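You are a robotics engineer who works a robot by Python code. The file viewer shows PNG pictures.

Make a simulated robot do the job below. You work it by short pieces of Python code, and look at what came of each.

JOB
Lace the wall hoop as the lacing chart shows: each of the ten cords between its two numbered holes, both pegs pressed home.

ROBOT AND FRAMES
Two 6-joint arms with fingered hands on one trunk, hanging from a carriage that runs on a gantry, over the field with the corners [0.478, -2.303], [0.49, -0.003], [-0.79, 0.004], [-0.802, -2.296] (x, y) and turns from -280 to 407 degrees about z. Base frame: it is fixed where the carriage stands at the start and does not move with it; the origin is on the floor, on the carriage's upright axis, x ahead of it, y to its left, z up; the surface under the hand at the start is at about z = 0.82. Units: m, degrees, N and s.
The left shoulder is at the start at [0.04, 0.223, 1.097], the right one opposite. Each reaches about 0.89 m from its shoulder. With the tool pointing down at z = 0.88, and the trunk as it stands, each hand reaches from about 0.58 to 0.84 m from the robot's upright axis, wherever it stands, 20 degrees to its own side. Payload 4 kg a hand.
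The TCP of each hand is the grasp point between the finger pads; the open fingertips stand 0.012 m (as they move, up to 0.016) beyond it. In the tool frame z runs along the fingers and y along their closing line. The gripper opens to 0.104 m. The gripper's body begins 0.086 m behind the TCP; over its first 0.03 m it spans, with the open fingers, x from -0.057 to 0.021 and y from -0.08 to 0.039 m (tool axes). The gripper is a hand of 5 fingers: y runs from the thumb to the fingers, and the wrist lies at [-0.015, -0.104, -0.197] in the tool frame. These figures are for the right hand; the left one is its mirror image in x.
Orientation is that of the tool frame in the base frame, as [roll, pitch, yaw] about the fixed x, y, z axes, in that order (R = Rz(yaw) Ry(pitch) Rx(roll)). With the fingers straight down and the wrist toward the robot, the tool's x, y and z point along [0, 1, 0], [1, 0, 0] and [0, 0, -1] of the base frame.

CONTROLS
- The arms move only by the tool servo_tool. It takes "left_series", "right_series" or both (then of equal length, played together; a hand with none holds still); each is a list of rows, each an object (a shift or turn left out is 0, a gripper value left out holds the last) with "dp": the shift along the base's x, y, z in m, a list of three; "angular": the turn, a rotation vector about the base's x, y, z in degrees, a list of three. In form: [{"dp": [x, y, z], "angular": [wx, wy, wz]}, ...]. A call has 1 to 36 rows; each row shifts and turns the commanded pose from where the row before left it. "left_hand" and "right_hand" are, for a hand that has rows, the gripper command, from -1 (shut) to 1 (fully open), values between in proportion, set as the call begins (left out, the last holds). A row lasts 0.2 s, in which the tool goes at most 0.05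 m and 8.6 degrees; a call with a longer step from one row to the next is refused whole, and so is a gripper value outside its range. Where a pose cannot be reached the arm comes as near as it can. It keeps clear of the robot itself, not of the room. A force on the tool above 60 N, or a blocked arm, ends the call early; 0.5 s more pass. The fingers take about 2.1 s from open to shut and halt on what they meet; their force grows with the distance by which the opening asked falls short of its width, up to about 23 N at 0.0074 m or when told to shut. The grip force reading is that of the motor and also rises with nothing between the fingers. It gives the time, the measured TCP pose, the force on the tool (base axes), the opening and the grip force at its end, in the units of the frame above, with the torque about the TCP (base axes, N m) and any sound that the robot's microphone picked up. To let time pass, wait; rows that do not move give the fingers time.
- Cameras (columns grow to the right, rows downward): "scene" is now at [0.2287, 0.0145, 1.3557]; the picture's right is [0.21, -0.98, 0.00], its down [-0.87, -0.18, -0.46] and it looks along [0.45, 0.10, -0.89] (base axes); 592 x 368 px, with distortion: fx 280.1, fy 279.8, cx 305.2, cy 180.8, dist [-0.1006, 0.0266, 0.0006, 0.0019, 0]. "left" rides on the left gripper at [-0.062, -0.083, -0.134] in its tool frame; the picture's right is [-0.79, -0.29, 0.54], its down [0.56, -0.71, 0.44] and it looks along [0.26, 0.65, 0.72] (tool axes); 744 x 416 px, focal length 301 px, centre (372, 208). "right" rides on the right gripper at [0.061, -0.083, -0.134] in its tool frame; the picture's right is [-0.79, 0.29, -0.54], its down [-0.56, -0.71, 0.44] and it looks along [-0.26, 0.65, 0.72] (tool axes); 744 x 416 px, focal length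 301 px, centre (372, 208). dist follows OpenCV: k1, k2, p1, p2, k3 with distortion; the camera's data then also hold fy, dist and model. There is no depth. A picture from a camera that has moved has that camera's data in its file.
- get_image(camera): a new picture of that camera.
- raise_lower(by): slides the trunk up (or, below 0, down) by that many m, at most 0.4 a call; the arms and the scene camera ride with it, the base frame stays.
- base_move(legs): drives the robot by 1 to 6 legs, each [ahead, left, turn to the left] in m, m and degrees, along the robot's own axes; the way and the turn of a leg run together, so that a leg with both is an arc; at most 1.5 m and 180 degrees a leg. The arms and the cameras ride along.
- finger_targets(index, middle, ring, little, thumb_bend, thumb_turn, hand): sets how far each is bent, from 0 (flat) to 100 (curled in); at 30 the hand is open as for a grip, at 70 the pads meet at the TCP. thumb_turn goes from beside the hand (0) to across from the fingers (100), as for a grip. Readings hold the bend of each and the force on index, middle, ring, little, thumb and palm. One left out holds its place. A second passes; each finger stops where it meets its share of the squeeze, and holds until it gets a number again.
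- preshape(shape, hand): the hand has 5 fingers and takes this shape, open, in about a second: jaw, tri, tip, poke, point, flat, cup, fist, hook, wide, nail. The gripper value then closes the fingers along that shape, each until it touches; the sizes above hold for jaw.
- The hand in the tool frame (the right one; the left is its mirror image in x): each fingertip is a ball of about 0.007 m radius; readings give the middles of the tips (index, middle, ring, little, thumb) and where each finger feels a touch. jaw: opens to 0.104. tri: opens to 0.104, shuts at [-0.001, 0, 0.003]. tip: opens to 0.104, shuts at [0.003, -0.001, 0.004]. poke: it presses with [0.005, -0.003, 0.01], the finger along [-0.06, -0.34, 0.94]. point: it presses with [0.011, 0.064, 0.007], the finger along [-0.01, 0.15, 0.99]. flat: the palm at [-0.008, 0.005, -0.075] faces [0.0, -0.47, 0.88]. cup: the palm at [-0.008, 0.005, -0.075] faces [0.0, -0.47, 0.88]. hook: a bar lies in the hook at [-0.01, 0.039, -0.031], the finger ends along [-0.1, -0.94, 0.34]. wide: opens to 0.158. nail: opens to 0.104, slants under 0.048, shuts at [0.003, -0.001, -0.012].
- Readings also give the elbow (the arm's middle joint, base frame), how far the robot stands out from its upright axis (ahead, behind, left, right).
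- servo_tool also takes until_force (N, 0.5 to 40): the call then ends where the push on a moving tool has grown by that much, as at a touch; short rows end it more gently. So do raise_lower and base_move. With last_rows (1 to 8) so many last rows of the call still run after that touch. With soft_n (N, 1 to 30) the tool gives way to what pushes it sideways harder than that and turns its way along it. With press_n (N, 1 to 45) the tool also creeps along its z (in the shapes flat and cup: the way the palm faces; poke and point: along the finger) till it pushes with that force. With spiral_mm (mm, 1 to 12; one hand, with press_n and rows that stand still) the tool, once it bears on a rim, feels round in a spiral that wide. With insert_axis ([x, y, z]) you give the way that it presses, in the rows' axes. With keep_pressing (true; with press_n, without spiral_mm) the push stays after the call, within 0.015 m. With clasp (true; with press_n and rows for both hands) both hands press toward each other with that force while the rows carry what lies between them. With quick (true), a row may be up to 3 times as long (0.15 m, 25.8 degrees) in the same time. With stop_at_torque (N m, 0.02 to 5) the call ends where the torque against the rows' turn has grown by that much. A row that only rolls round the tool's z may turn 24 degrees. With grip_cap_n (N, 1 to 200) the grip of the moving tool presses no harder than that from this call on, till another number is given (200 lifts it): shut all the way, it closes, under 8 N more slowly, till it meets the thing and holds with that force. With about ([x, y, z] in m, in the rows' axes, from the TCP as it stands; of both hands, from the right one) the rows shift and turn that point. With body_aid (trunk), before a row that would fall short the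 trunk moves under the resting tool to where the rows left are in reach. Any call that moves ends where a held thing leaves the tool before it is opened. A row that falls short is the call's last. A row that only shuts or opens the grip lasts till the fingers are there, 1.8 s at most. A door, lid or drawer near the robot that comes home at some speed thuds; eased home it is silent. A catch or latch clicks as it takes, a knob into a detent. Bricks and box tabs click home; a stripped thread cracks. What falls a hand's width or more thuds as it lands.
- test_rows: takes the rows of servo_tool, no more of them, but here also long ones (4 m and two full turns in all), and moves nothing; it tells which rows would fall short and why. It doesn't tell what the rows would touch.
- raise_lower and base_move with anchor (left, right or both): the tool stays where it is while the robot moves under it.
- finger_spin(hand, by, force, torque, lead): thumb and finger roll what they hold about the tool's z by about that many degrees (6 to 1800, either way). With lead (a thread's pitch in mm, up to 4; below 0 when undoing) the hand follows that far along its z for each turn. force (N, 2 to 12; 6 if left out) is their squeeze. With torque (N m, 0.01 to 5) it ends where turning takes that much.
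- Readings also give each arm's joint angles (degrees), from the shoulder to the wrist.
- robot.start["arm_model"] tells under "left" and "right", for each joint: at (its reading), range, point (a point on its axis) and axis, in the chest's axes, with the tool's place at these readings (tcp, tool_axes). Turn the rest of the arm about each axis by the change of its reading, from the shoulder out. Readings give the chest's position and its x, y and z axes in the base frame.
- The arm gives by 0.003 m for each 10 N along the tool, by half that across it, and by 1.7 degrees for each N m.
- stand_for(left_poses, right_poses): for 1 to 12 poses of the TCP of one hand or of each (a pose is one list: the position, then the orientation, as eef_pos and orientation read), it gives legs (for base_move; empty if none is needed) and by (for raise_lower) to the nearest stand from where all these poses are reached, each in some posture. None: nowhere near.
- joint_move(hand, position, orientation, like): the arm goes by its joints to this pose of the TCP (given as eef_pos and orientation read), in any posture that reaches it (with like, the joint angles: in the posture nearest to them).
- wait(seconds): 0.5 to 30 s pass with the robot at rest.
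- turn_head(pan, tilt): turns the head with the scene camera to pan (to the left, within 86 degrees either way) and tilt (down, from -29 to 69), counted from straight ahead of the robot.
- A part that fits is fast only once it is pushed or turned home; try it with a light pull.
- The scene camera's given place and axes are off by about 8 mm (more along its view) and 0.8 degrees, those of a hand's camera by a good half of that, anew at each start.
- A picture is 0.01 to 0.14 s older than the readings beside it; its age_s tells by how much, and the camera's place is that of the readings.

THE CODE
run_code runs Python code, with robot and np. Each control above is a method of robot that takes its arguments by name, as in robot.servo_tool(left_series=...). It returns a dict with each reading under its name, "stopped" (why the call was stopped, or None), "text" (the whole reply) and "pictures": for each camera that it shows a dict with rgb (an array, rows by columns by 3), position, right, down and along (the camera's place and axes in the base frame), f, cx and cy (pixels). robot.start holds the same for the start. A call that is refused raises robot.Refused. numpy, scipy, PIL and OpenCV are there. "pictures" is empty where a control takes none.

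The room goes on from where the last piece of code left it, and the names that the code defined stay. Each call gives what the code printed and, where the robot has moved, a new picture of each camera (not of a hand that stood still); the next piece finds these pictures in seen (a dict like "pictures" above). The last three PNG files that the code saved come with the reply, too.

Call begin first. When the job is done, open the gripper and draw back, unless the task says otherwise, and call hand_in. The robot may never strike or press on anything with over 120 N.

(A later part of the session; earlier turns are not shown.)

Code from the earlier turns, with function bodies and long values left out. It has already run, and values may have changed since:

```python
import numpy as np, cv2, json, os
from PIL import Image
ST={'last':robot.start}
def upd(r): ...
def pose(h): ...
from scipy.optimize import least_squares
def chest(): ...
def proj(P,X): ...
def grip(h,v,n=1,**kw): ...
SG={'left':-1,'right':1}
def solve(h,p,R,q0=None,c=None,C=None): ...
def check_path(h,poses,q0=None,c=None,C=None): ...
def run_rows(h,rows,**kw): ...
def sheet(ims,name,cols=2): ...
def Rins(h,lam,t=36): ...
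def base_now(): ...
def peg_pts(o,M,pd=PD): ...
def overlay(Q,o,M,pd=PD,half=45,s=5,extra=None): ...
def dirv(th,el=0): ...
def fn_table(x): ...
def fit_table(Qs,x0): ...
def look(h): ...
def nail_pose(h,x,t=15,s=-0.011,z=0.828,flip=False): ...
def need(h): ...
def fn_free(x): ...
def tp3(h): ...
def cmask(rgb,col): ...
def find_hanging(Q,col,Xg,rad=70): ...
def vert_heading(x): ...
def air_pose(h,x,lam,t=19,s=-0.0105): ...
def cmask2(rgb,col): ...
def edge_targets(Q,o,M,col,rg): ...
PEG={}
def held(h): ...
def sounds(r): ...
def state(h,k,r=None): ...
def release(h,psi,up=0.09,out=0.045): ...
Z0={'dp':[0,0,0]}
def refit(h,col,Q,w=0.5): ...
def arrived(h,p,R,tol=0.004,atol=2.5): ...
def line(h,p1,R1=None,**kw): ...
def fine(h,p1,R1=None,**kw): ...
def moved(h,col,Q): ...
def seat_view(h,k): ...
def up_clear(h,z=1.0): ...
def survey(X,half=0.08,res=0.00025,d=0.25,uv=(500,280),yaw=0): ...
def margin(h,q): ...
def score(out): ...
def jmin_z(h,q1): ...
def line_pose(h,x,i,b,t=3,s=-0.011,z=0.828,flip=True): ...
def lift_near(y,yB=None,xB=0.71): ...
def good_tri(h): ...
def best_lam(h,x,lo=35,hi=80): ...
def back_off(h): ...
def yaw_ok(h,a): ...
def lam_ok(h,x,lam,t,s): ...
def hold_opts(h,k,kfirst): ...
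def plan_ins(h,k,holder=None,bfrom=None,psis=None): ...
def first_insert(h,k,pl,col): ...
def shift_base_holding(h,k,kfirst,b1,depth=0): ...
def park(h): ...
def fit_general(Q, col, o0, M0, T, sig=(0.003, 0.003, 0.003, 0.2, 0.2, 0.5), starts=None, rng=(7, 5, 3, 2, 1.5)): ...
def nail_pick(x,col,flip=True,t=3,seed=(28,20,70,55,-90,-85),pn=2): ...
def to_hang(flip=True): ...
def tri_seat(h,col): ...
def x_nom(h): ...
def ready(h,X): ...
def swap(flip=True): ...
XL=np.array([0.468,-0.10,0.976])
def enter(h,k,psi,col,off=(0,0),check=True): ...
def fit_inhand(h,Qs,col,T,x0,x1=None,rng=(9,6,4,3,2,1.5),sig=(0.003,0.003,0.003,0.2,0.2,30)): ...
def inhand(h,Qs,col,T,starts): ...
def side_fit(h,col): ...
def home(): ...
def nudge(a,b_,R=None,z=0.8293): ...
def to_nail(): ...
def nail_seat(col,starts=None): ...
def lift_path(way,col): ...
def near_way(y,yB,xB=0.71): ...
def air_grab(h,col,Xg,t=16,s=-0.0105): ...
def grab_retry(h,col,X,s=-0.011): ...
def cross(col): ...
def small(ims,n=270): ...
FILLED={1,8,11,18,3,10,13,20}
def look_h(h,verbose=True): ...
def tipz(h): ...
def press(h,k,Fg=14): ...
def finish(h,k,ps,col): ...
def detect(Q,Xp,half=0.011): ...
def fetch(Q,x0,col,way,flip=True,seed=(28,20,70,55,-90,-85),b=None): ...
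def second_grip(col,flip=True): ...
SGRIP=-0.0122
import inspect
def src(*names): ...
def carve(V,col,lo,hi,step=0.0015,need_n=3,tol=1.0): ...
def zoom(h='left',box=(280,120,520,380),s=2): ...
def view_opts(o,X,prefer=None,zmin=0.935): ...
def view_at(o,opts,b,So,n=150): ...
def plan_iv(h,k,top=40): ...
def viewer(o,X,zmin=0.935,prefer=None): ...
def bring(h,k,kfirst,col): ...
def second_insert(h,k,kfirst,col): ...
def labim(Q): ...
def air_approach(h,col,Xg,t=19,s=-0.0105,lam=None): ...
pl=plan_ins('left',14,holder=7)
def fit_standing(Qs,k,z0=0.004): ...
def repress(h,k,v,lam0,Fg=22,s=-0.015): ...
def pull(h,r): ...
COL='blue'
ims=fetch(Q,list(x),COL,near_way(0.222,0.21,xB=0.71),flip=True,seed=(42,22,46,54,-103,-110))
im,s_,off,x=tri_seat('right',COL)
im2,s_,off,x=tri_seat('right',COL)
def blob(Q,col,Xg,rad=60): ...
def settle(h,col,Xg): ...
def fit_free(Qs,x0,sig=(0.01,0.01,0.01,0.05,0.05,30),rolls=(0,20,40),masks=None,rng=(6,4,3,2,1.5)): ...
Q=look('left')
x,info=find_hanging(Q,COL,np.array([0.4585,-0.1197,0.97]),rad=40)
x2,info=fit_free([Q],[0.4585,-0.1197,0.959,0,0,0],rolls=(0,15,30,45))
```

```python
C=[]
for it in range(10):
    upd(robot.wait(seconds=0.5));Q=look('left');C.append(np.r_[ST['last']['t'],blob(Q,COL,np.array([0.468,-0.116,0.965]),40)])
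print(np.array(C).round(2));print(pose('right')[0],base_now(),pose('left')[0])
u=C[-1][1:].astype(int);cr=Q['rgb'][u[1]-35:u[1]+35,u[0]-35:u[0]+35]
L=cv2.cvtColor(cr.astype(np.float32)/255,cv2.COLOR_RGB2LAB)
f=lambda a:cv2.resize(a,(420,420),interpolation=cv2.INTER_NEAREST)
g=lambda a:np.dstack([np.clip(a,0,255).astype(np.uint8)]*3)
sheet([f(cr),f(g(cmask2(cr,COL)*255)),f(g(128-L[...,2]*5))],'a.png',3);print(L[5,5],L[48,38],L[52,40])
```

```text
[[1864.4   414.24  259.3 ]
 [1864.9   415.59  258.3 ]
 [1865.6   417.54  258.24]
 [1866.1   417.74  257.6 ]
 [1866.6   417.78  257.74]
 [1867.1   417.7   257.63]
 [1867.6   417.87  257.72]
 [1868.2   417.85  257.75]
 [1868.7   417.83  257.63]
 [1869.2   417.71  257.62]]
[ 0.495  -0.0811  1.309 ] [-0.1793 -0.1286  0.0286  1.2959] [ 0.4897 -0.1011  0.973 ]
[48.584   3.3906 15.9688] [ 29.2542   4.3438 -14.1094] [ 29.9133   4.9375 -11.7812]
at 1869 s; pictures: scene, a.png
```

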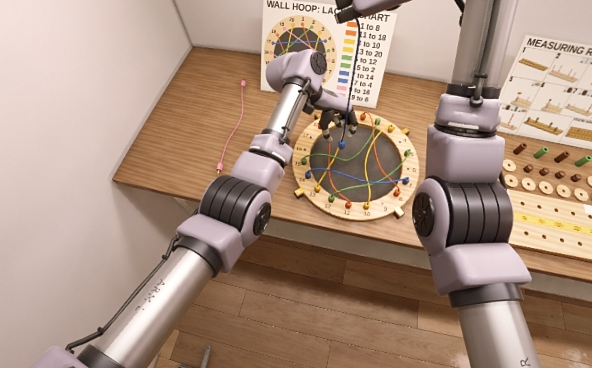

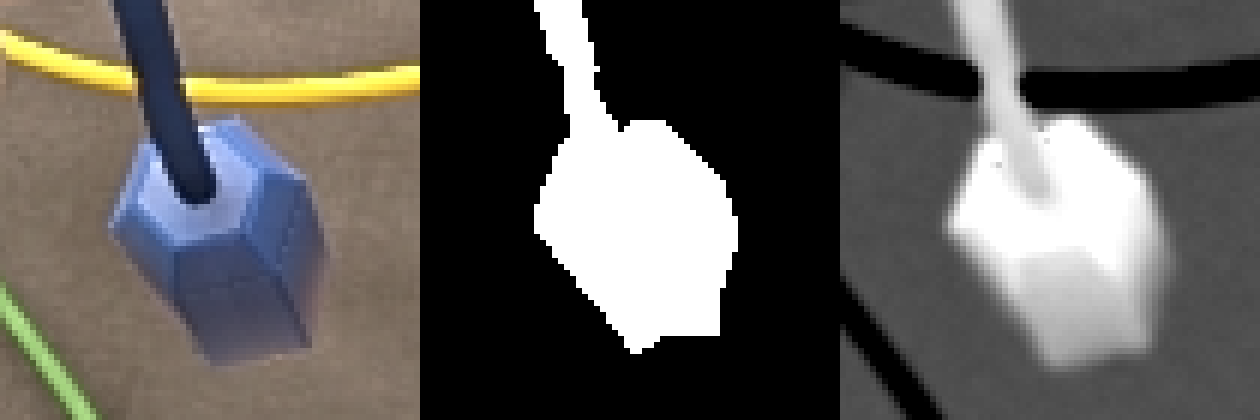

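```python
_cmask2=cmask2
def cmask2(rgb,col):
    m=_cmask2(rgb,col)
    if col=='blue':
        L=cv2.cvtColor(cv2.GaussianBlur(rgb.astype(np.float32)/255,(0,0),0.5),cv2.COLOR_RGB2LAB);m=np.maximum(m,((L[...,2]<1)&(L[...,0]<50)&(L[...,0]>8)).astype(np.float32))
    return m
def settle(h,col,Xg,rad=60,n=3,tol=0.6):
    C=[]
    for it in range(40):
        upd(robot.wait(seconds=0.5));Q=look(h);C.append(blob(Q,col,Xg,rad))
        if len(C)>=n and np.ptp(np.array(C[-n:]),axis=0).max()<tol: break
    ST['nset']=len(C);return Q
def air_approach(h,col,Xg,t=19,s=-0.0105,lam=None):
    Q=settle(h,col,Xg,45);Qs=[Q];x,info=find_hanging(Q,col,np.array(Xg),45);ims=[overlay(Q,*fn_free(x),half=45,s=3)]
    print('far',x,info,'lam',lam,ST['nset'])
    if info['med']>0.5 or info['inl']<0.65: sheet(ims,'a.png',1);raise Exception('poor fit')
    p,R=air_pose(h,x,lam,t,s)
    ck=check_path(h,[(p,R)]);assert ck['margin']>1.2 and ck['err']<1e-3,ck
    fine(h,p+dirv(lam)*0.03,R,step=0.012,pad=1);Xg=x[:3]+[0,0,0.012];Q=settle(h,col,Xg,40);Qs.append(Q)
    x1,info=find_hanging(Q,col,Xg,40);print('mid',x1,info,ST['nset'])
    x,info=fit_free(Qs,(x1+x)/2*[1,1,1,0,0,0]+[0,0,0,0,0,x1[5]],rolls=(0,));print('joint',x,info);ims.append(overlay(Q,*fn_free(x),half=45,s=3))
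    if info['med']>0.55 or info['inl']<0.6: sheet(ims,'a.png',2);raise Exception('poor fit')
    p,R=air_pose(h,x,lam,t,s)
    for k in range(3):
        fine(h,p,R,step=0.006,pad=1);Q=settle(h,col,x[:3]+[0,0,0.012],30)
        xj,info=fit_free(Qs+[Q],x,rolls=(0,),sig=(0.004,0.004,0.004,0.03,0.03,20));x1,info=fit_free([Q],xj,rolls=(0,),sig=(0.003,0.003,0.003,0.03,0.03,20))
        v=x1[:3]-Q['position'];v/=np.linalg.norm(v);dd=(xj[:3]-x1[:3])@v;x=x1.copy();x[:3]+=v*dd*0.7
        p,_=air_pose(h,x,lam,t,s);e=p-Q['tp'];print('near',x,info,'depth diff',round(dd*1000,1),'err',e*1000,ST['nset'])
        if np.abs(e).max()<0.0012: break
    ims.append(overlay(Q,*fn_free(x),half=45,s=3));info['med']=(info['med'],round(float(dd)*1000,1));return x,ims,info,e
_fh=inspect.getsource(find_hanging).replace("sc=info['inl']-info['med']","sc=info['sc']");exec(_fh)
h='left';line(h,pose(h)[0]+dirv(50)*0.045+[-0.012,0,0],Rins(h,50,17),step=0.01,astep=3)
Xg=np.array([0.466,-0.114,0.97]);Q=settle(h,COL,Xg);x,info=find_hanging(Q,COL,Xg,45);print(x,info)
LL=[l for l in np.arange(33,84,3) if lam_ok(h,x,l,15,SGRIP)];err=lambda l:(l+SG[h]*104+30-vert_heading(x)+30)%60-30
lam=float(min(LL,key=lambda l:abs(err(l))));print(LL,lam,err(lam))
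x,ims,info,e=air_approach(h,COL,x[:3]+[0,0,0.011],15,SGRIP,lam=lam);sheet(ims,'a.png',3)
```

```text
[ 0.4642 -0.1143  0.9584 -0.0362 -0.0534  7.2317] {'n': 132, 'med': 0.26, 'inl': 0.76, 'sc': 71.9}
[np.int64(33), np.int64(36), np.int64(39), np.int64(42), np.int64(45), np.int64(48), np.int64(51), np.int64(54)] 36.0 -0.7610242703705268
far [ 0.4642 -0.1143  0.9584 -0.037  -0.0509  7.5838] {'n': 137, 'med': 0.3, 'inl': 0.79, 'sc': 74.1} lam 36.0 3
mid [ 0.4649 -0.1142  0.9574 -0.0358 -0.0463 67.1355] {'n': 113, 'med': 0.26, 'inl': 0.81, 'sc': 62.4} 3
joint [ 0.4641 -0.1139  0.9592 -0.044  -0.0729 68.9106] {'n': 234, 'med': 0.3, 'inl': 0.76, 'sc': 120.4}
near [ 0.4642 -0.1119  0.9601 -0.0333 -0.0464 64.5416] {'n': 103, 'med': 0.27, 'inl': 0.83, 'sc': 64.9} depth diff -5.1 err [-0.4455  2.4594  0.9388] 6
near [ 0.4638 -0.111   0.9609 -0.0275 -0.0391 64.6016] {'n': 101, 'med': 0.24, 'inl': 0.85, 'sc': 66.2} depth diff -4.7 err [-0.344   0.6001  0.9651] 30
at 1900 s; pictures: scene, left, a.png
```

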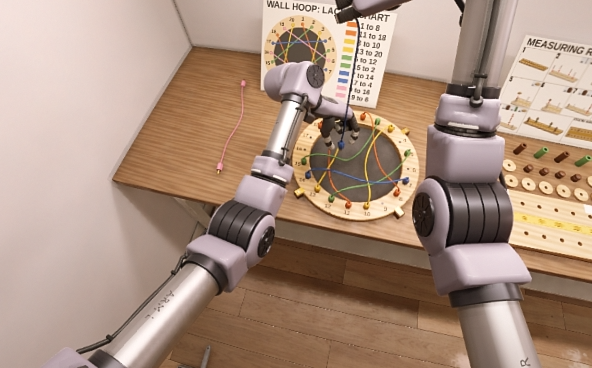

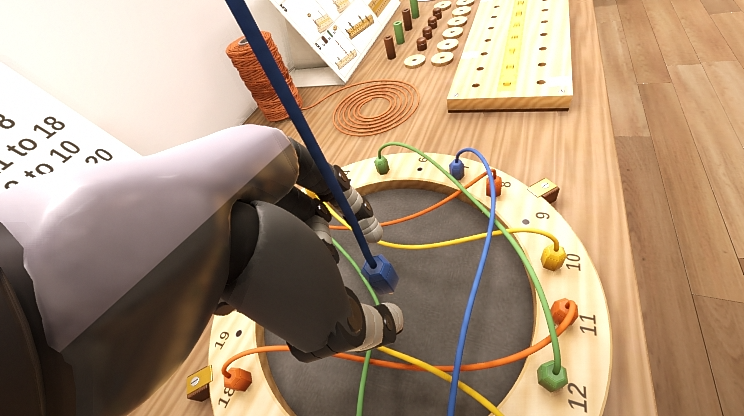

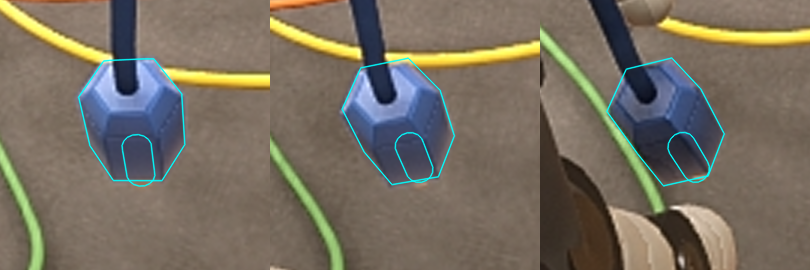

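```python
grip(h,-0.55,1);grip(h,-1,8,grip_cap_n=8);upd(robot.wait(seconds=0.7));tp3(h);need(h)
im,s_,off,x=tri_seat(h,COL);PEG[h]=x;assert abs(off)<0.0026 and -0.016<s_<-0.007
ims=[im]+cross(COL);small(ims)
pl=plan_ins('left',17,holder=4);print(pl,tipz('left'),tipz('right'))
```

```text
left w 0.0117 ff [7.7, 0.1, 7.6] gf 7.8 tips [[-6.6, 11.1, 4.5], [9.7, -2.1, -58.1], [1.2, -14.0, 3.9]] ['left_touch: [[-0.0051, 0.006, 0.0034], -, -, -, [-0.001, -0.0075, 0.0026]]']
tri seat: s -11.3 off -0.1 roll 31 tilt [17.  1.] score 60 gap 26.3
left tilt [15.6  1.2] roll 47 off [0.2 0.1 0.3] score [ 58.3 114.5] tip [ 3.6  0.3 28.7] touch [-0.8  0.3]
right tilt [-16.3   0.5] roll 11 off [-0.4 -0.3  0.1] score [ 51.7 126.9] tip [-0.2 -0.9 26.4] touch [ 1.  -0.5]
((np.float64(-0.1375573657752891), np.float64(-0.2008416682821893), 0, 1.295), -15, array([ 57.9808, -11.187 ,  41.9388,  26.2325, -65.4492, -45.8509]), 18, 9, array([ 0.6006, -0.2454,  0.9586])) 0.028716473056915146 0.026443286908665778
at 1917 s; pictures: scene, right, left, a.png
```

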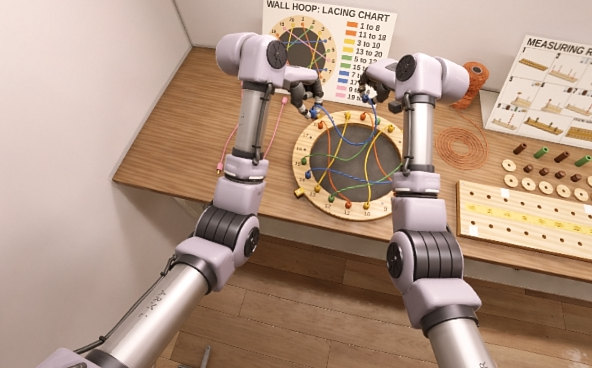

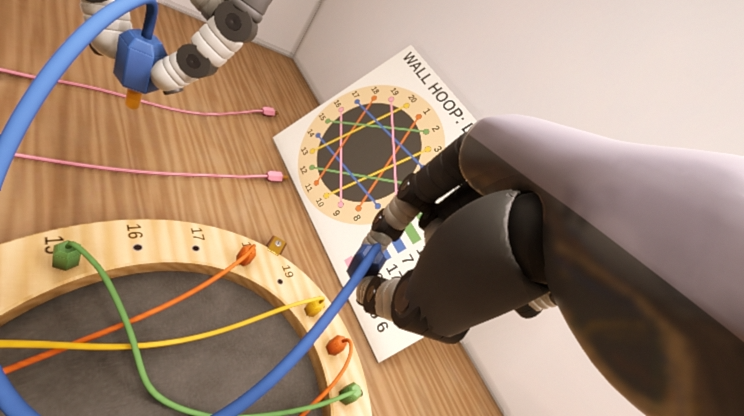

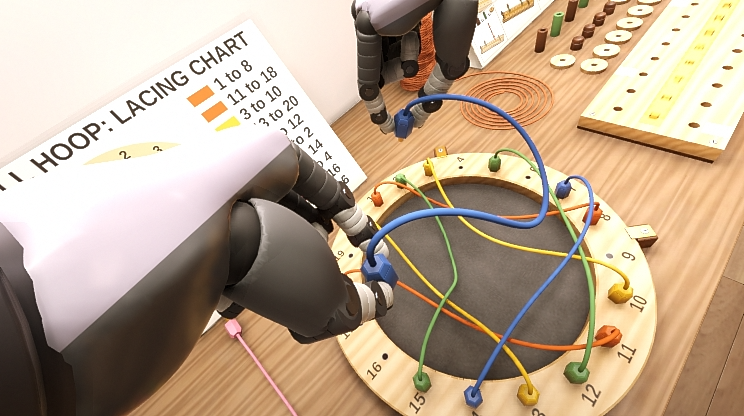

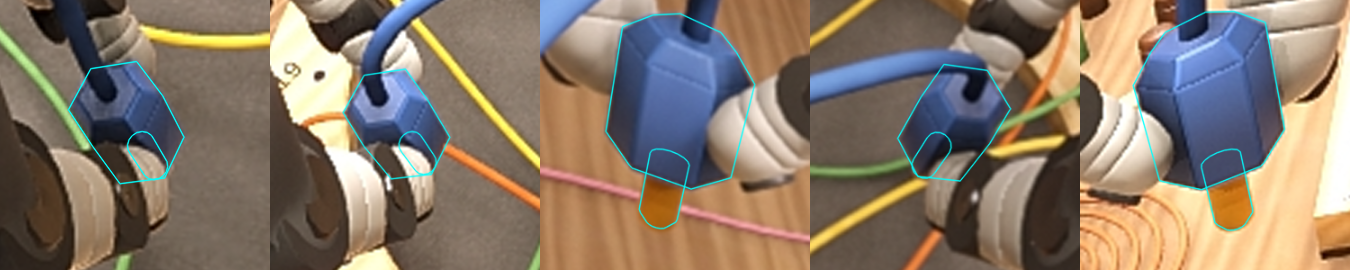

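```python
for ps in(-30,-40,-50,-60):
    try: p_=plan_ins('left',17,holder=4,psis=[ps]);print(ps,np.round(p_[0],3),p_[3],p_[4],p_[5])
    except Exception as e: print(ps,e)
```

```text
-30 [-0.078 -0.201  0.     1.295] 19 9 [ 0.6012 -0.2442  0.9586]
-40 [-0.078 -0.201  0.     1.295] 21 9 [ 0.6012 -0.2442  0.9586]
-50 [-0.078 -0.131  0.     1.295] 15 12 [ 0.6006 -0.2454  0.9586]
-60 [-0.018 -0.131  0.     1.295] 10 8 [ 0.6006 -0.2454  0.9586]
at 1917 s; pictures: none, as the robot has not moved
```

```python
pl=plan_ins('left',17,holder=4,psis=[-50])
ims=first_insert('left',17,pl,COL)[1:];small(ims)
out=plan_iv('right',4,top=40)
for o_ in out[:8]: print(round(o_[0],1),np.round(o_[1],3),o_[2],o_[3],round(o_[4][0]),np.round(o_[4][3:],2))
```

```text
base [-0.0777 -0.1319  0.0344  1.2945]
pnp [4, 6, 16] [-0.1  0.2 -0.3] rms 0.03
own-view tip change [ 0.7 -0.5  0.1] [51.9]
align [[-0.8, 0.6, 3.1], [-0.9, 0.5, 2.8], [0.1, -0.1, 3.0]]
tip [ 0.3  0.3 -3. ] F [-0.2, -0.8, 0.2] mean [0.15, 0.35, 0.02] ff [7.5, 0.1, 7.6] []
tip [ 1.2  0.6 -8.5] F [-1.3, 0.0, 2.7] mean [0.05, -0.11, 2.21] ff [7.7, 0.1, 7.9] []
push [5.0, 8.2, 10.6, 11.5, 13.7, 7.8] snap tip [  0.4   0.3 -15.2]
pull [1.55, 0.31, -2.67] None
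released [-0.4, 0.4, -0.9] [] []
-7.7 [-0.095 -0.143  0.     1.295] 15 15 48 [ 26.46 113.89   0.23]
-7.8 [-0.045 -0.143  0.     1.295] 15 12 48 [ 26.46 113.89   0.23]
-9.3 [-0.045 -0.143  0.     1.295] 30 16 53 [ 26.46 113.89   0.23]
-10.9 [-0.095 -0.093  0.     1.295] 15 20 56 [ 26.46 113.89   0.28]
-11.0 [-0.095 -0.193  0.     1.295] 15 9 48 [ 26.46 113.89   0.23]
-11.4 [-0.045 -0.143  0.     1.295] 45 19 57 [ 26.46 113.89   0.23]
-11.5 [ 0.005 -0.143  0.     1.295] 30 14 57 [26.46 98.89  0.23]
-11.5 [-0.045 -0.093  0.     1.295] 15 18 57 [ 16.29 111.91   0.32]
at 1943 s; pictures: scene, right, left, a.png
```

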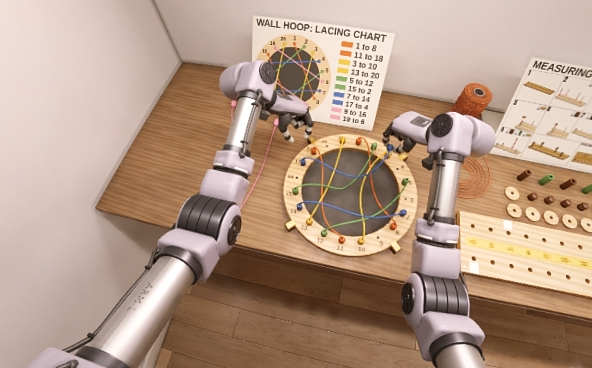

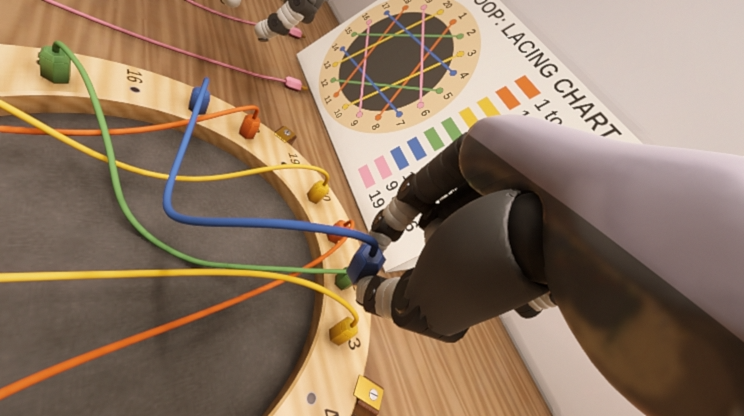

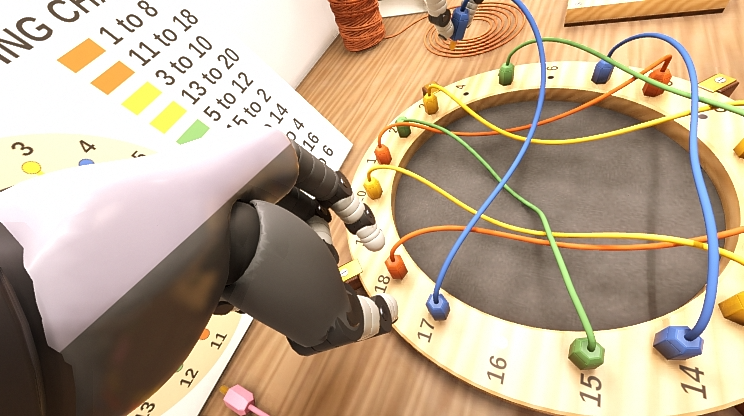

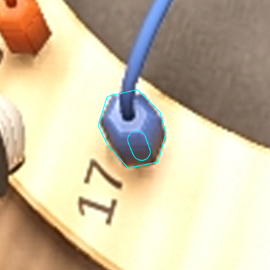

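```python
ims=bring('right',4,17,COL);sheet([cv2.resize(i,(450,450)) for i in ims],'a.png',2)
```

```text
[-0.095 -0.143  0.     1.295] 15 15
viewer [ 0.6776 -0.1699  0.9512] 26 114 0.23
pnp [4, 19] [ 0.1 -0.   0.2] rms 0.01
pnp [4] [ 0.4 -0.1  0.5] rms 0.03
right tilt [-17.7   3.1] roll 14 off [-0.5 -0.3  0.4] score [ 48.  103.3] tip [-1.7 -0.6 26.3] touch [ 0.5 -0.6]
at 1957 s; pictures: scene, right, left, a.png
```

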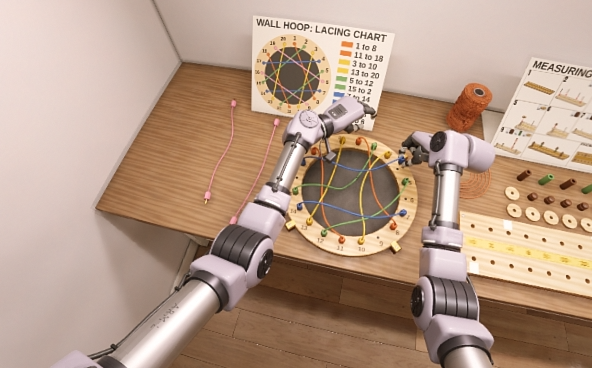

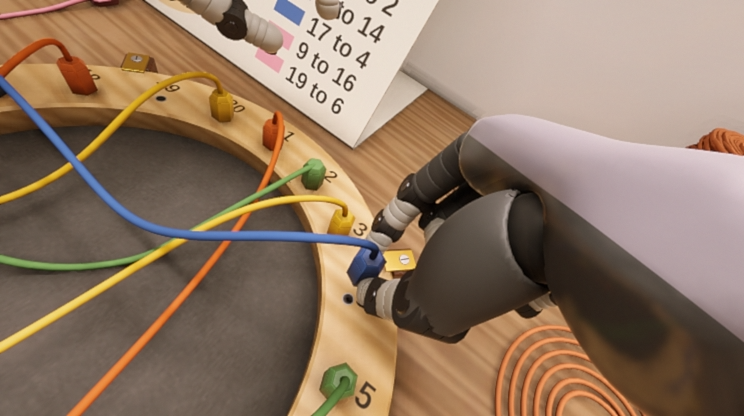

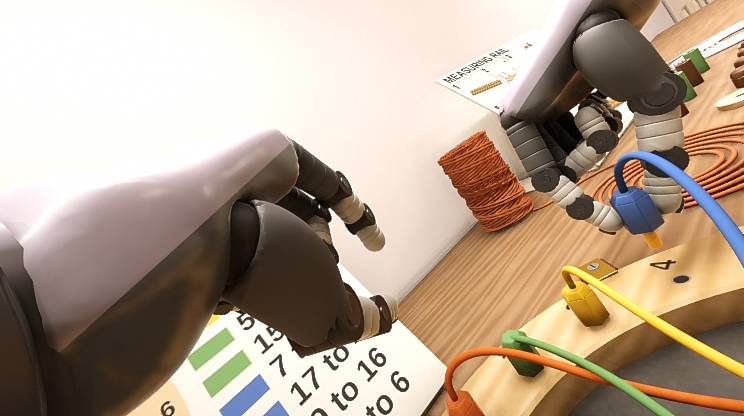

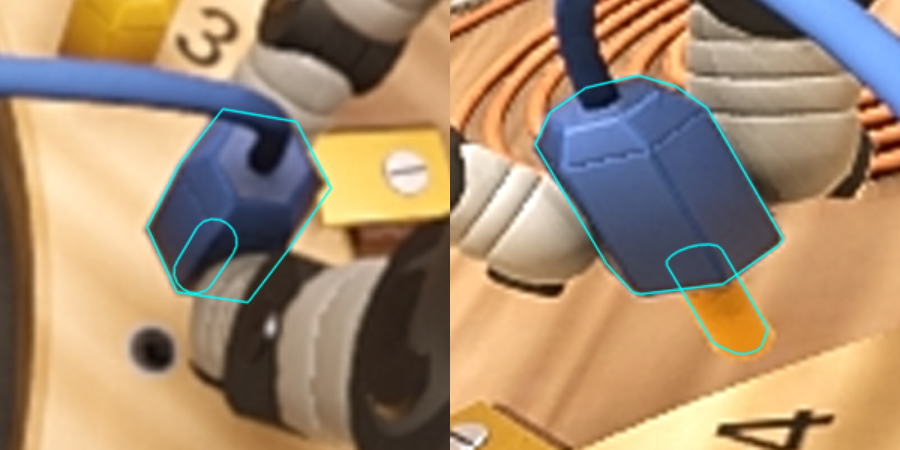

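```python
h='right';k=4;ps=ST['ps']
ims=enter(h,k,ps,COL)
r=run_rows(h,[{'dp':[0,0,-0.0015]}]*4+[Z0]*3);Q,e=state(h,k,r);assert r[h+'_mean force'][2]<4.8
r=run_rows(h,[{'dp':[0,0,-0.0015]}]+[Z0]*3);Q,e=state(h,k,r)
run_rows(h,[{'dp':[0,0,0.0015]}]+[Z0]);grip(h,-0.56,4)
Qr=look_h('right');Ql=look_h('left');v,info,fn=fit_standing([Qr,Ql],k);print(v,info)
sheet([overlay(Qr,*fn(v),half=50,s=5),overlay(Ql,*fn(v),half=50,s=5)],'a.png',2)
```

```text
pnp [19] [ 0.2 -0.1  0.1] rms 0.02
own-view tip change [0.3 1.3 0.4] [54.5]
align [[0.1, -0.5, 2.6]]
tip [-0.1 -0.8 -2.7] F [-0.1, -0.6, -0.4] mean [0.22, -0.1, -0.03] ff [7.7, 0.0, 7.7] []
tip [-0.1 -1.5 -8.2] F [1.3, 0.3, 2.4] mean [1.12, -0.06, 1.75] ff [8.7, 0.0, 7.6] []
tip [ 0.4 -1.3 -9.2] F [0.9, 0.0, 2.9] mean [0.41, 0.28, 2.88] ff [8.4, 0.0, 7.9] []
pnp [19] [0.4 0.1 0.4] rms 0.05
[ 0.0055 24.6093 -0.0001 -0.0012] {'n': 170, 'med': 0.16, 'inl': 0.93, 'sd': array([0.0001, 1.1843, 0.0001, 0.0001])}
at 1966 s; pictures: scene, right, a.png
```

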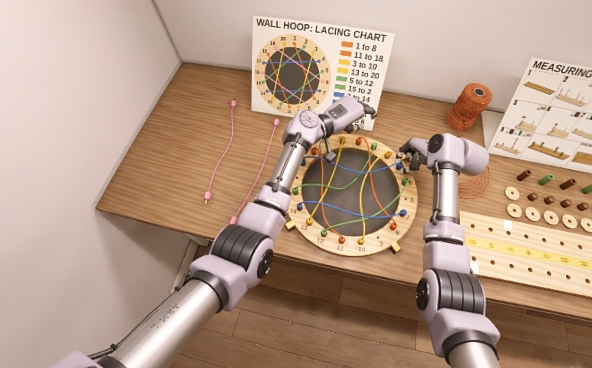

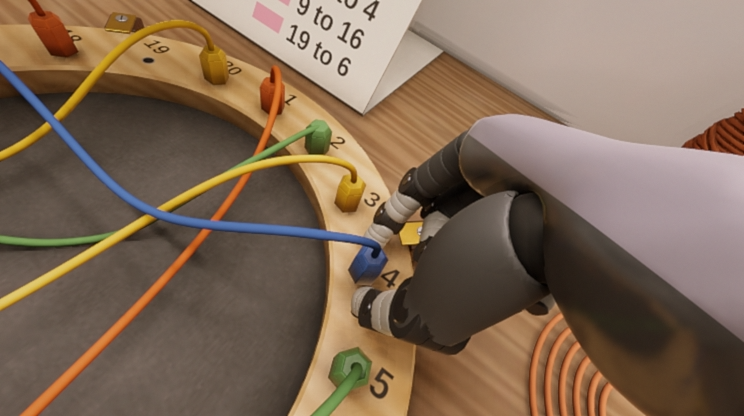

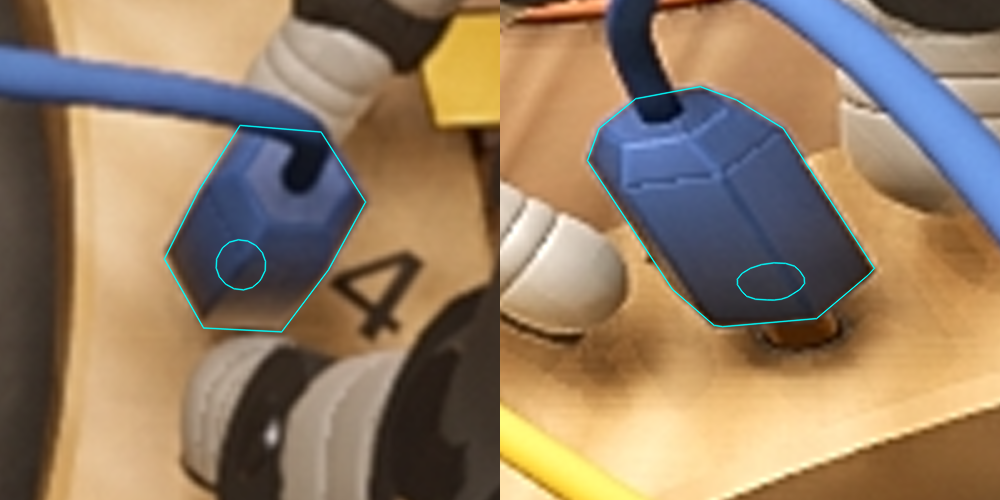

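```python
r=repress('right',4,v,ps-90,Fg=21)
assert 'snap' in str(r.get('heard'))
FILLED.add(4);pull('right',r);release('right',ps,out=0.03)
sheet([seat_view('right',4),seat_view('left',4)],'a.png',2)
```

```text
lam -69 -0.39066761111345727
pnp [19] [ 0.2 -0.   0.1] rms 0.02
right w 0.0116 ff [7.4, 0.0, 6.8] gf 8.1 tips [[6.1, 10.0, 3.6], [-10.4, -3.5, -57.8], [-1.4, -14.5, 2.8]] ['right_touch: [[0.0045, 0.0066, 0.0038], -, -, -, [0.0014, -0.0091, 0.0032]]']
right w 0.0099 ff [19.8, 0.0, 19.3] gf 21.0 tips [[6.1, 10.0, 3.6], [-10.0, -1.6, -58.0], [-2.3, -12.6, 2.0]] ['right_touch: [[0.0053, 0.0064, 0.004], -, -, -, [-0.0009, -0.008, 0.0021]]']
[[-0.4, 1.6, 2.3], [-0.7, 0.8, 3.9], [-2.2, 0.5, 6.0], [-1.8, 0.0, 7.7], [-2.4, 0.5, 8.5], [-2.7, 0.2, 9.9], [-3.1, 0.4, 11.1], [-2.4, 1.0, 11.4], [-1.7, 2.6, 9.5]] snap
right w 0.0093 ff [20.9, 0.0, 20.3] gf 21.5 tips [[6.1, 10.0, 3.6], [-9.7, -2.1, -59.3], [-2.1, -12.5, 2.7]] ['right_touch: [[0.0044, 0.0061, 0.0042], -, -, -, [-0.0001, -0.0078, 0.0019]]', 'heard: snap']
pull [2.68, 0.76, 0.06] None
released [0.0, 0.3, -0.2] [] []
at 1989 s; pictures: scene, right, a.png
```

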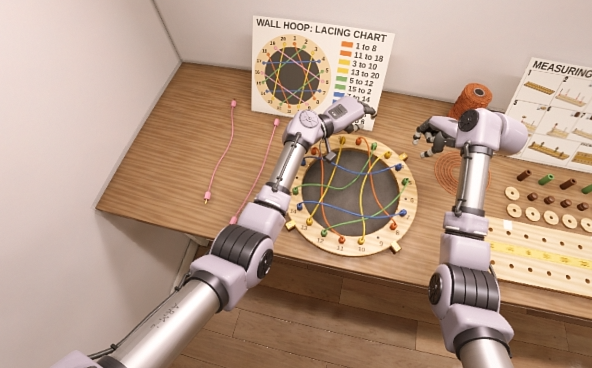

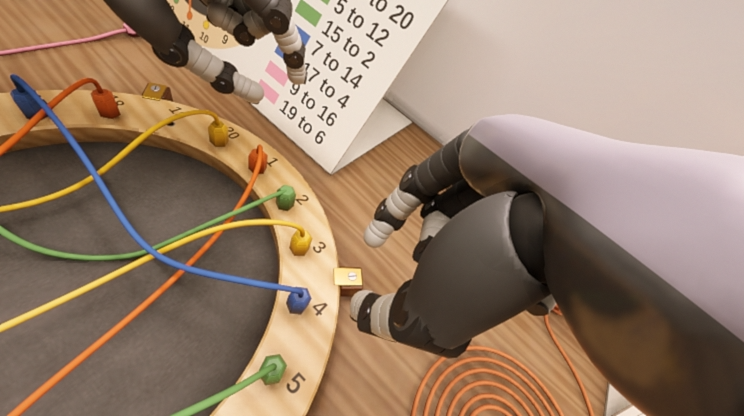

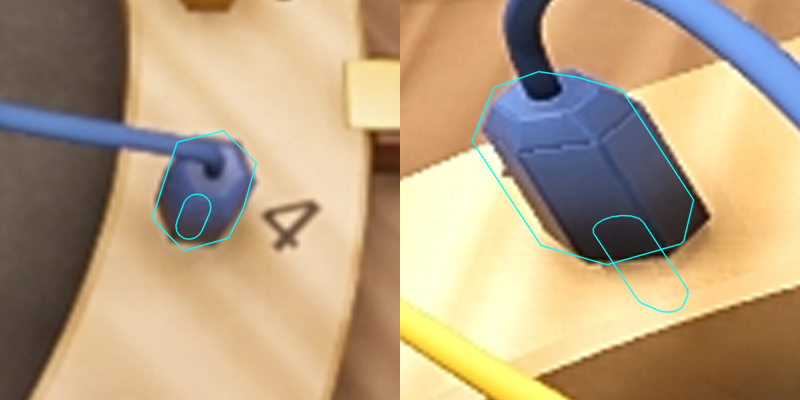

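```python
home();COL='pink'
Q=survey([0.35,0.15],0.06,0.0003,0.25)
x=fit_table([Q],[0.338,0.147,170])
g=lambda a:np.dstack([np.clip(a,0,255).astype(np.uint8)]*3)
Image.fromarray(np.hstack([overlay(Q,*fn_table(x),half=52,s=4),g(cmask(Q['rgb'],COL)*127+cmask2(Q['rgb'],COL)*127)])).save('b.png')
p,R=nail_pose('left',x,t=3,flip=True);c,C=chest()
for dz in(0,0.05):
    q,e=solve('left',p+[0,0,dz],R,np.array([42,22,46,54,-103,-110.]));print(q.round(0),e,margin('left',q))
```

```text
base [-0.1806 -0.1298  0.0286  1.2952]
peg [  0.3372   0.1454 170.2723] 88 0.24 0.83
[ 29.  14.  72.  53. -99. -88.] 1.2798989000506756e-08 15.786186015603661
[  29.   16.   80.   56. -105.  -80.] 2.2786972385800612e-07 10.354086427308602
at 2003 s; pictures: scene, right, left, a.png, b.png
```

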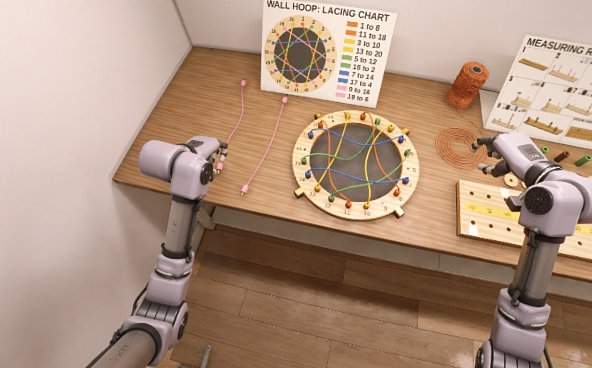

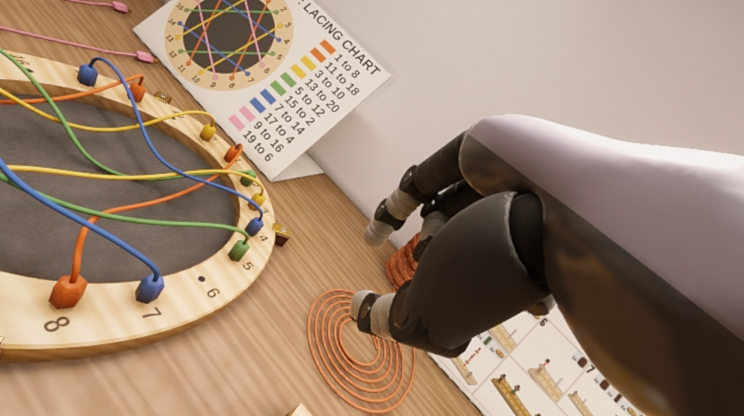

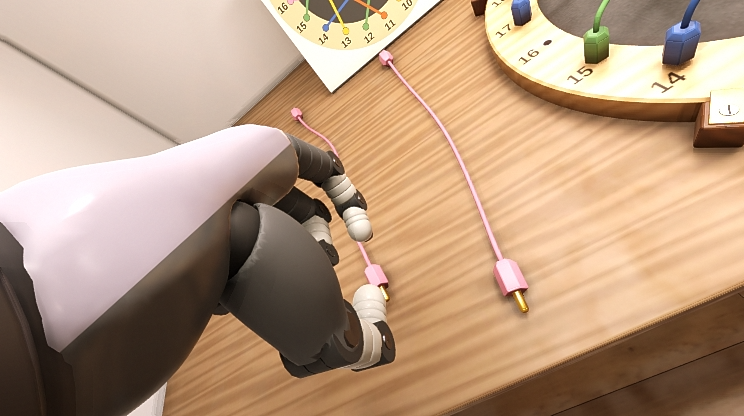

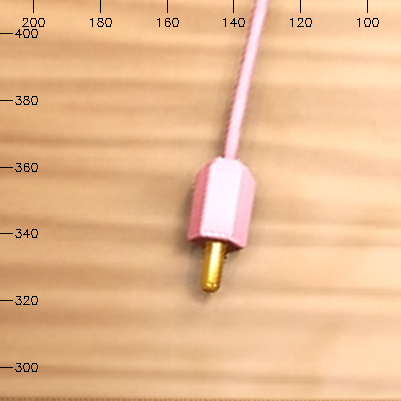

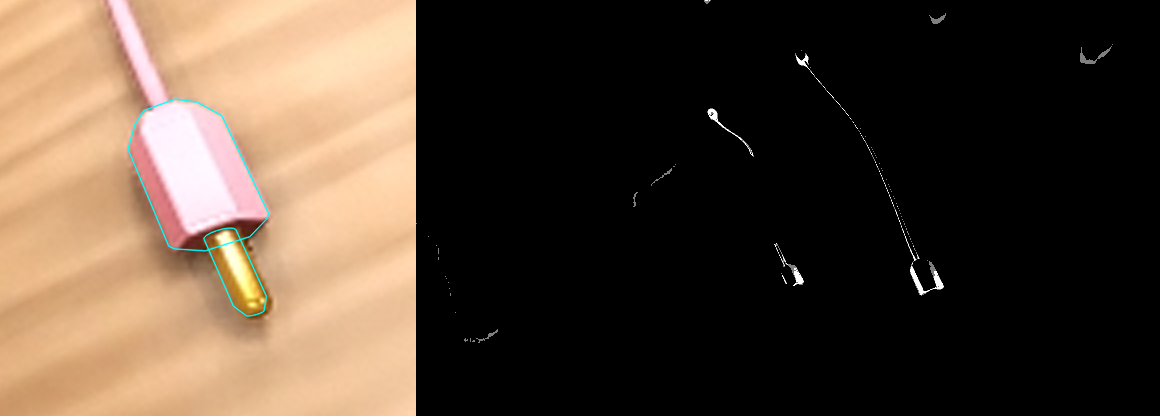

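```python
L=cv2.cvtColor(Q['rgb'].astype(np.float32)/255,cv2.COLOR_RGB2LAB)
print(L[275,495:528:3].round(0).tolist(),L[210,100].round(0),L[60,100].round(0),L[295,368].round(0),L[250,280].round(0))
def pinkmask(rgb,amin=5.0):
    L=cv2.cvtColor(cv2.GaussianBlur(rgb.astype(np.float32)/255,(0,0),0.5),cv2.COLOR_RGB2LAB);a,b=L[...,1],L[...,2]
    return (a>amin)&(b<0.8*a)&(b>-1.1*a)&(L[...,0]>15)
_cm1=cmask;_cm2=cmask2
def cmask(rgb,col): return pinkmask(rgb,6).astype(np.uint8) if col=='pink' else _cm1(rgb,col)
def cmask2(rgb,col): return pinkmask(rgb,4.5).astype(np.float32) if col=='pink' else _cm2(rgb,col)
Qr=look('right')
Image.fromarray(np.vstack([g(cmask(q_['rgb'],COL)*127+cmask2(q_['rgb'],COL)*127) for q_ in(Q,Qr)])).save('b.png')
```

```text
[[65.0, 29.0, 17.0], [66.0, 36.0, 12.0], [95.0, 9.0, -3.0], [97.0, 5.0, -3.0], [98.0, 5.0, -3.0], [98.0, 4.0, -3.0], [98.0, 4.0, -3.0], [86.0, 17.0, -2.0], [86.0, 22.0, -0.0], [83.0, 20.0, 9.0], [74.0, 10.0, 25.0]] [93.  8. -0.] [84.  5. 10.] [100.  -1.   2.] [45.  3.  8.]
at 2003 s; pictures: b.png
```

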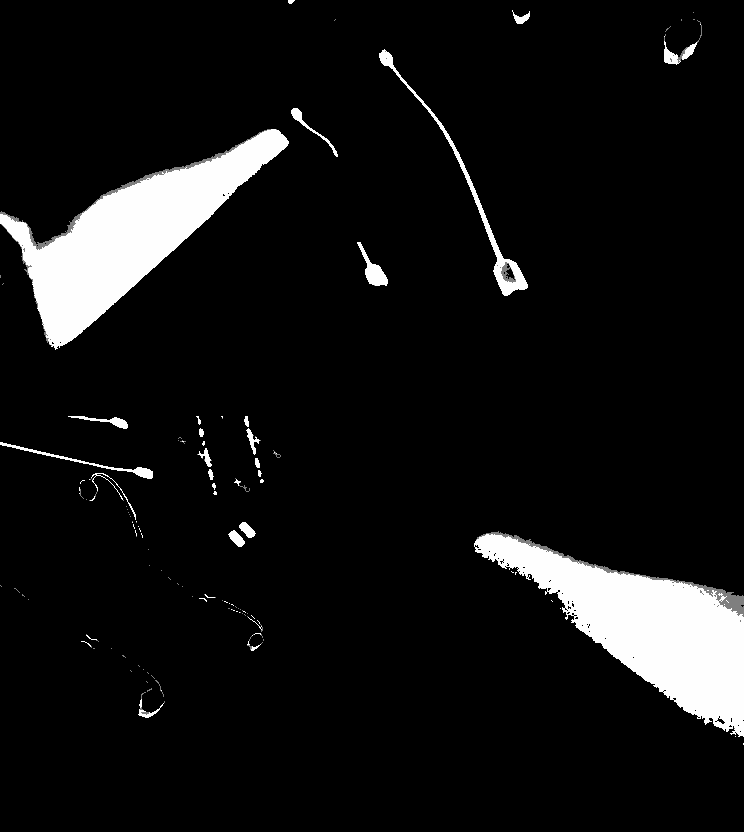

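```python
def pinkmask(rgb,amin=5.0):
    L=cv2.cvtColor(cv2.GaussianBlur(rgb.astype(np.float32)/255,(0,0),0.5),cv2.COLOR_RGB2LAB);a,b=L[...,1],L[...,2]
    return ((a>amin)&(b<0.8*a)&(b>-1.1*a)&(L[...,0]>15))|((L[...,0]>92)&(a>2)&(b<-1)&(b>-1.1*a))
exec(inspect.getsource(air_grab).replace("info['med']>0.15","info['med']>0.45"))
def settle(h,col,Xg,rad=60,n=3,tol=0.8):
    C=[]
    for it in range(16):
        upd(robot.wait(seconds=0.5));Q=look(h);C.append(blob(Q,col,Xg,rad))
        if len(C)>=n and np.ptp(np.array(C[-n:]),axis=0).max()<tol: break
    ST['nset']=len(C);return Q
ims=fetch(Q,list(x),COL,near_way(0.135,0.12,xB=0.71),flip=True,seed=(29,14,72,53,-99,-88))
```

```text
peg [  0.337    0.1452 171.5276] 87 0.06 0.9
STOPPED stopped in row 9 (left hand): the force on the tool changed by as much as was asked; the commanded pose now lies on the row's line, as far along as the tool got
down [ 0.4 -0.1  0.3] ['left_touch: [-, -, -, -, [-0.0045, -0.0182, -0.0052]]']
['left_touch: [[-0.0057, 0.0061, -0.0119], -, -, -, [-0.0011, -0.011, -0.0122]]']
seat: s -11.6 off 0.5 roll 59 score 81 w 0.0127
seat: s -11.4 off 0.2 roll 55 score 79 w 0.0128
seat: s -11.1 off 0.5 roll 59 score 70 w 0.0128
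seat: s -11.4 off 0.3 roll 60 score 83 w 0.0128
seat: s -11.4 off 0.4 roll 58 score 75 w 0.0127
seen [ 0.4912 -0.1744  0.9662 -0.038  -0.0082 61.0622] 0.18 -42 -69 -45.0 0
near err [-1.2 -0.2 -0.8] (0.21, 0.6)
tri seat: s -14.9 off -0.1 roll 35 tilt [-16.   2.] score 53 gap 24.5
at 2052 s; pictures: scene, right, left, a.png
```

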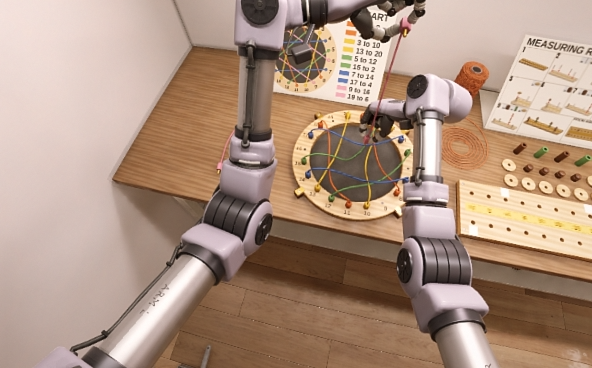

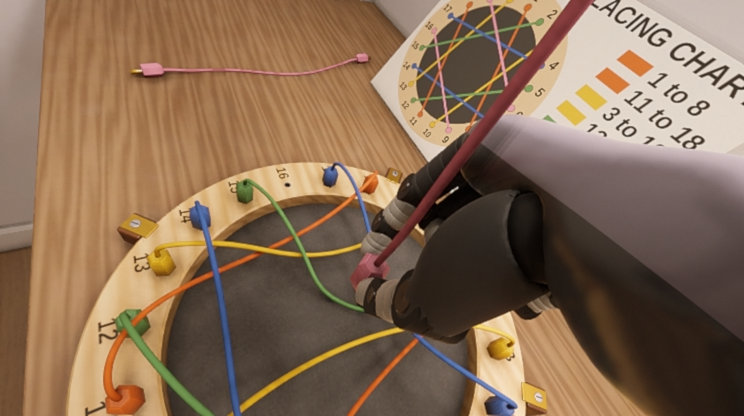

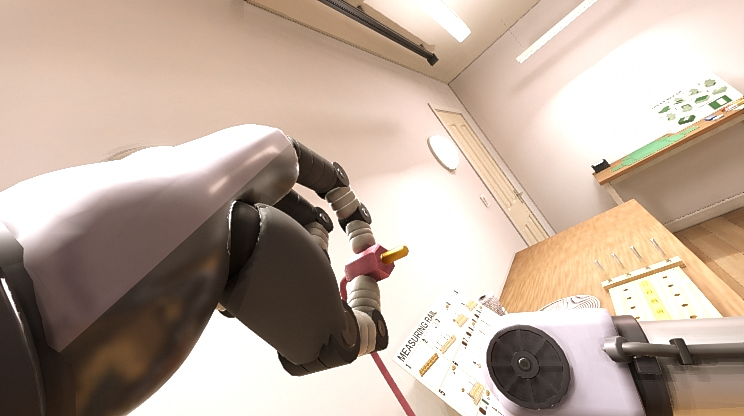

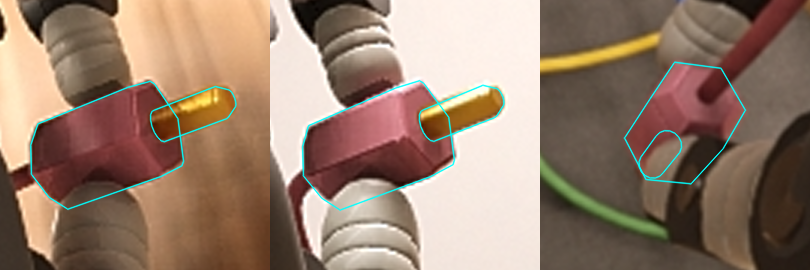

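```python
second_grip(COL)
for ps in(-40,-50,-60):
    try: p_=plan_ins('left',16,holder=9,psis=[ps]);print(ps,np.round(p_[0],3),p_[3],p_[4],p_[5])
    except Exception as e: print(ps,e)
print(tipz('left'),tipz('right'))
```

```text
seen [ 0.4732 -0.1025  0.9638  0.0233 -0.0524  0.1924] 0.25 33 57 45.0 1
near err [ 0.9 -0.9 -0.5] (0.16, -2.0)
tri seat: s -12.8 off 0.3 roll 27 tilt [17.  3.] score 58 gap 26.5
left tilt [14.3  2.6] roll 47 off [0.1 0.2 0.2] score [ 53.6 101.9] tip [ 3.   1.8 28.9] touch [ 0.1 -0.1]
right tilt [-14.7   0.8] roll 12 off [-0.3  0.1 -0.3] score [ 33.5 111.5] tip [-5.3 -1.3 32.3] touch [ 0.4 -0.1]
-40 [-0.127 -0.123  0.     1.295] 12 16 [ 0.4081 -0.2135  0.9585]
-50 [-0.127 -0.123  0.     1.295] 14 16 [ 0.4081 -0.2135  0.9585]
-60 [-0.067 -0.123  0.     1.295] 10 15 [ 0.4081 -0.2135  0.9585]
0.02885639982023345 0.032253587704337436
at 2099 s; pictures: scene, right, left, a.png
```

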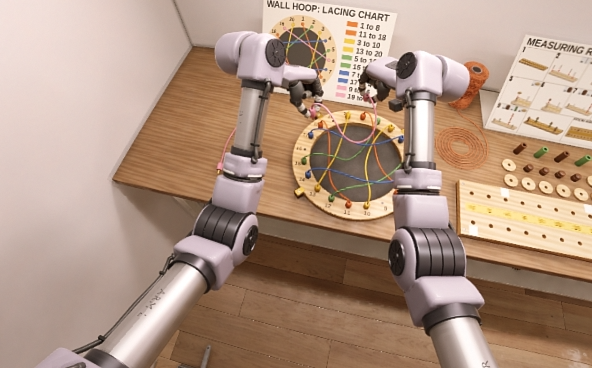

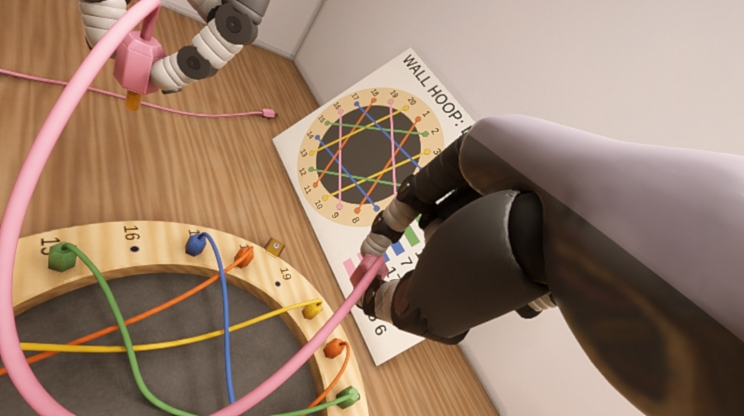

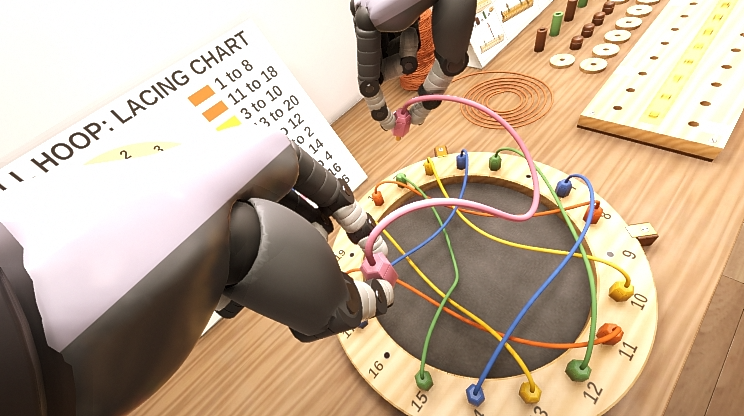

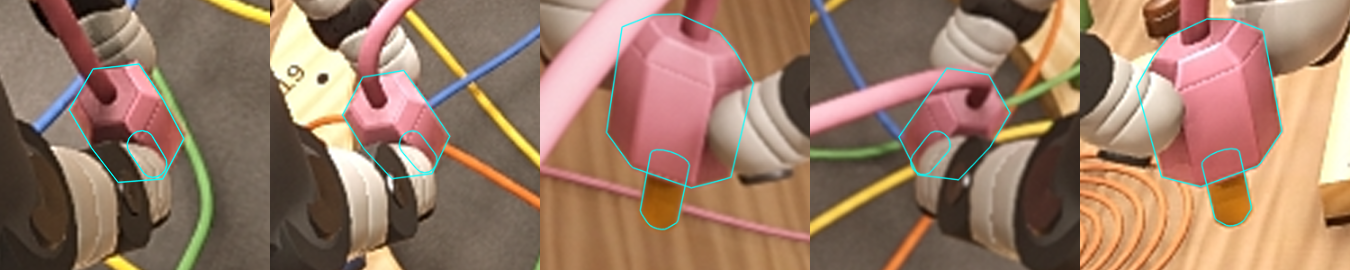

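```python
pl=plan_ins('left',16,holder=9,psis=[-50])
ims=first_insert('left',16,pl,COL)[1:];small(ims);tp3('right')
ims+=bring('right',9,16,COL);small(ims)
```

```text
base [-0.1265 -0.1234  0.0344  1.2951]
own-view tip change [ 0.5  0.8 -0.2] [51.]
align [[0.3, -0.7, 3.8]]
tip [ 0.1  0.3 -4.1] F [0.8, -1.1, 1.4] mean [0.43, -1.01, 0.73] ff [7.1, 0.0, 6.1] []
tip [ 0.7  0.3 -8.1] F [0.7, -0.5, 2.8] mean [-0.01, -0.11, 3.0] ff [6.8, 0.0, 6.7] []
push [6.9, 8.8, 10.3, 6.2] snap tip [ -0.3   0.  -14.7]
pull [1.82, 0.09, -2.23] None
released [-0.9, 0.3, 0.3] [] []
right w 0.012 ff [7.1, 0.0, 7.2] gf 7.8 tips [[5.3, 9.3, 4.6], [-10.2, -2.7, -58.1], [-0.7, -15.1, 3.2]] ['right_touch: [[0.0043, 0.0065, 0.0024], -, -, -, [0.0012, -0.009, 0.0026]]']
[-0.268 -0.106  0.     1.295] 30 15
base [-0.2676 -0.1068  0.0344  1.2958]
viewer [ 0.4542 -0.1331  0.9512] 26 114 0.23
pnp [9, 19] [-0.2  1.2 -0.1] rms 0.04
right tilt [-14.2   1.1] roll 11 off [-0.  -0.3 -0.1] score [44.1 89.4] tip [-5.7 -1.6 32.7] touch [ 0.6 -1.4]
at 2141 s; pictures: scene, right, left, a.png
```

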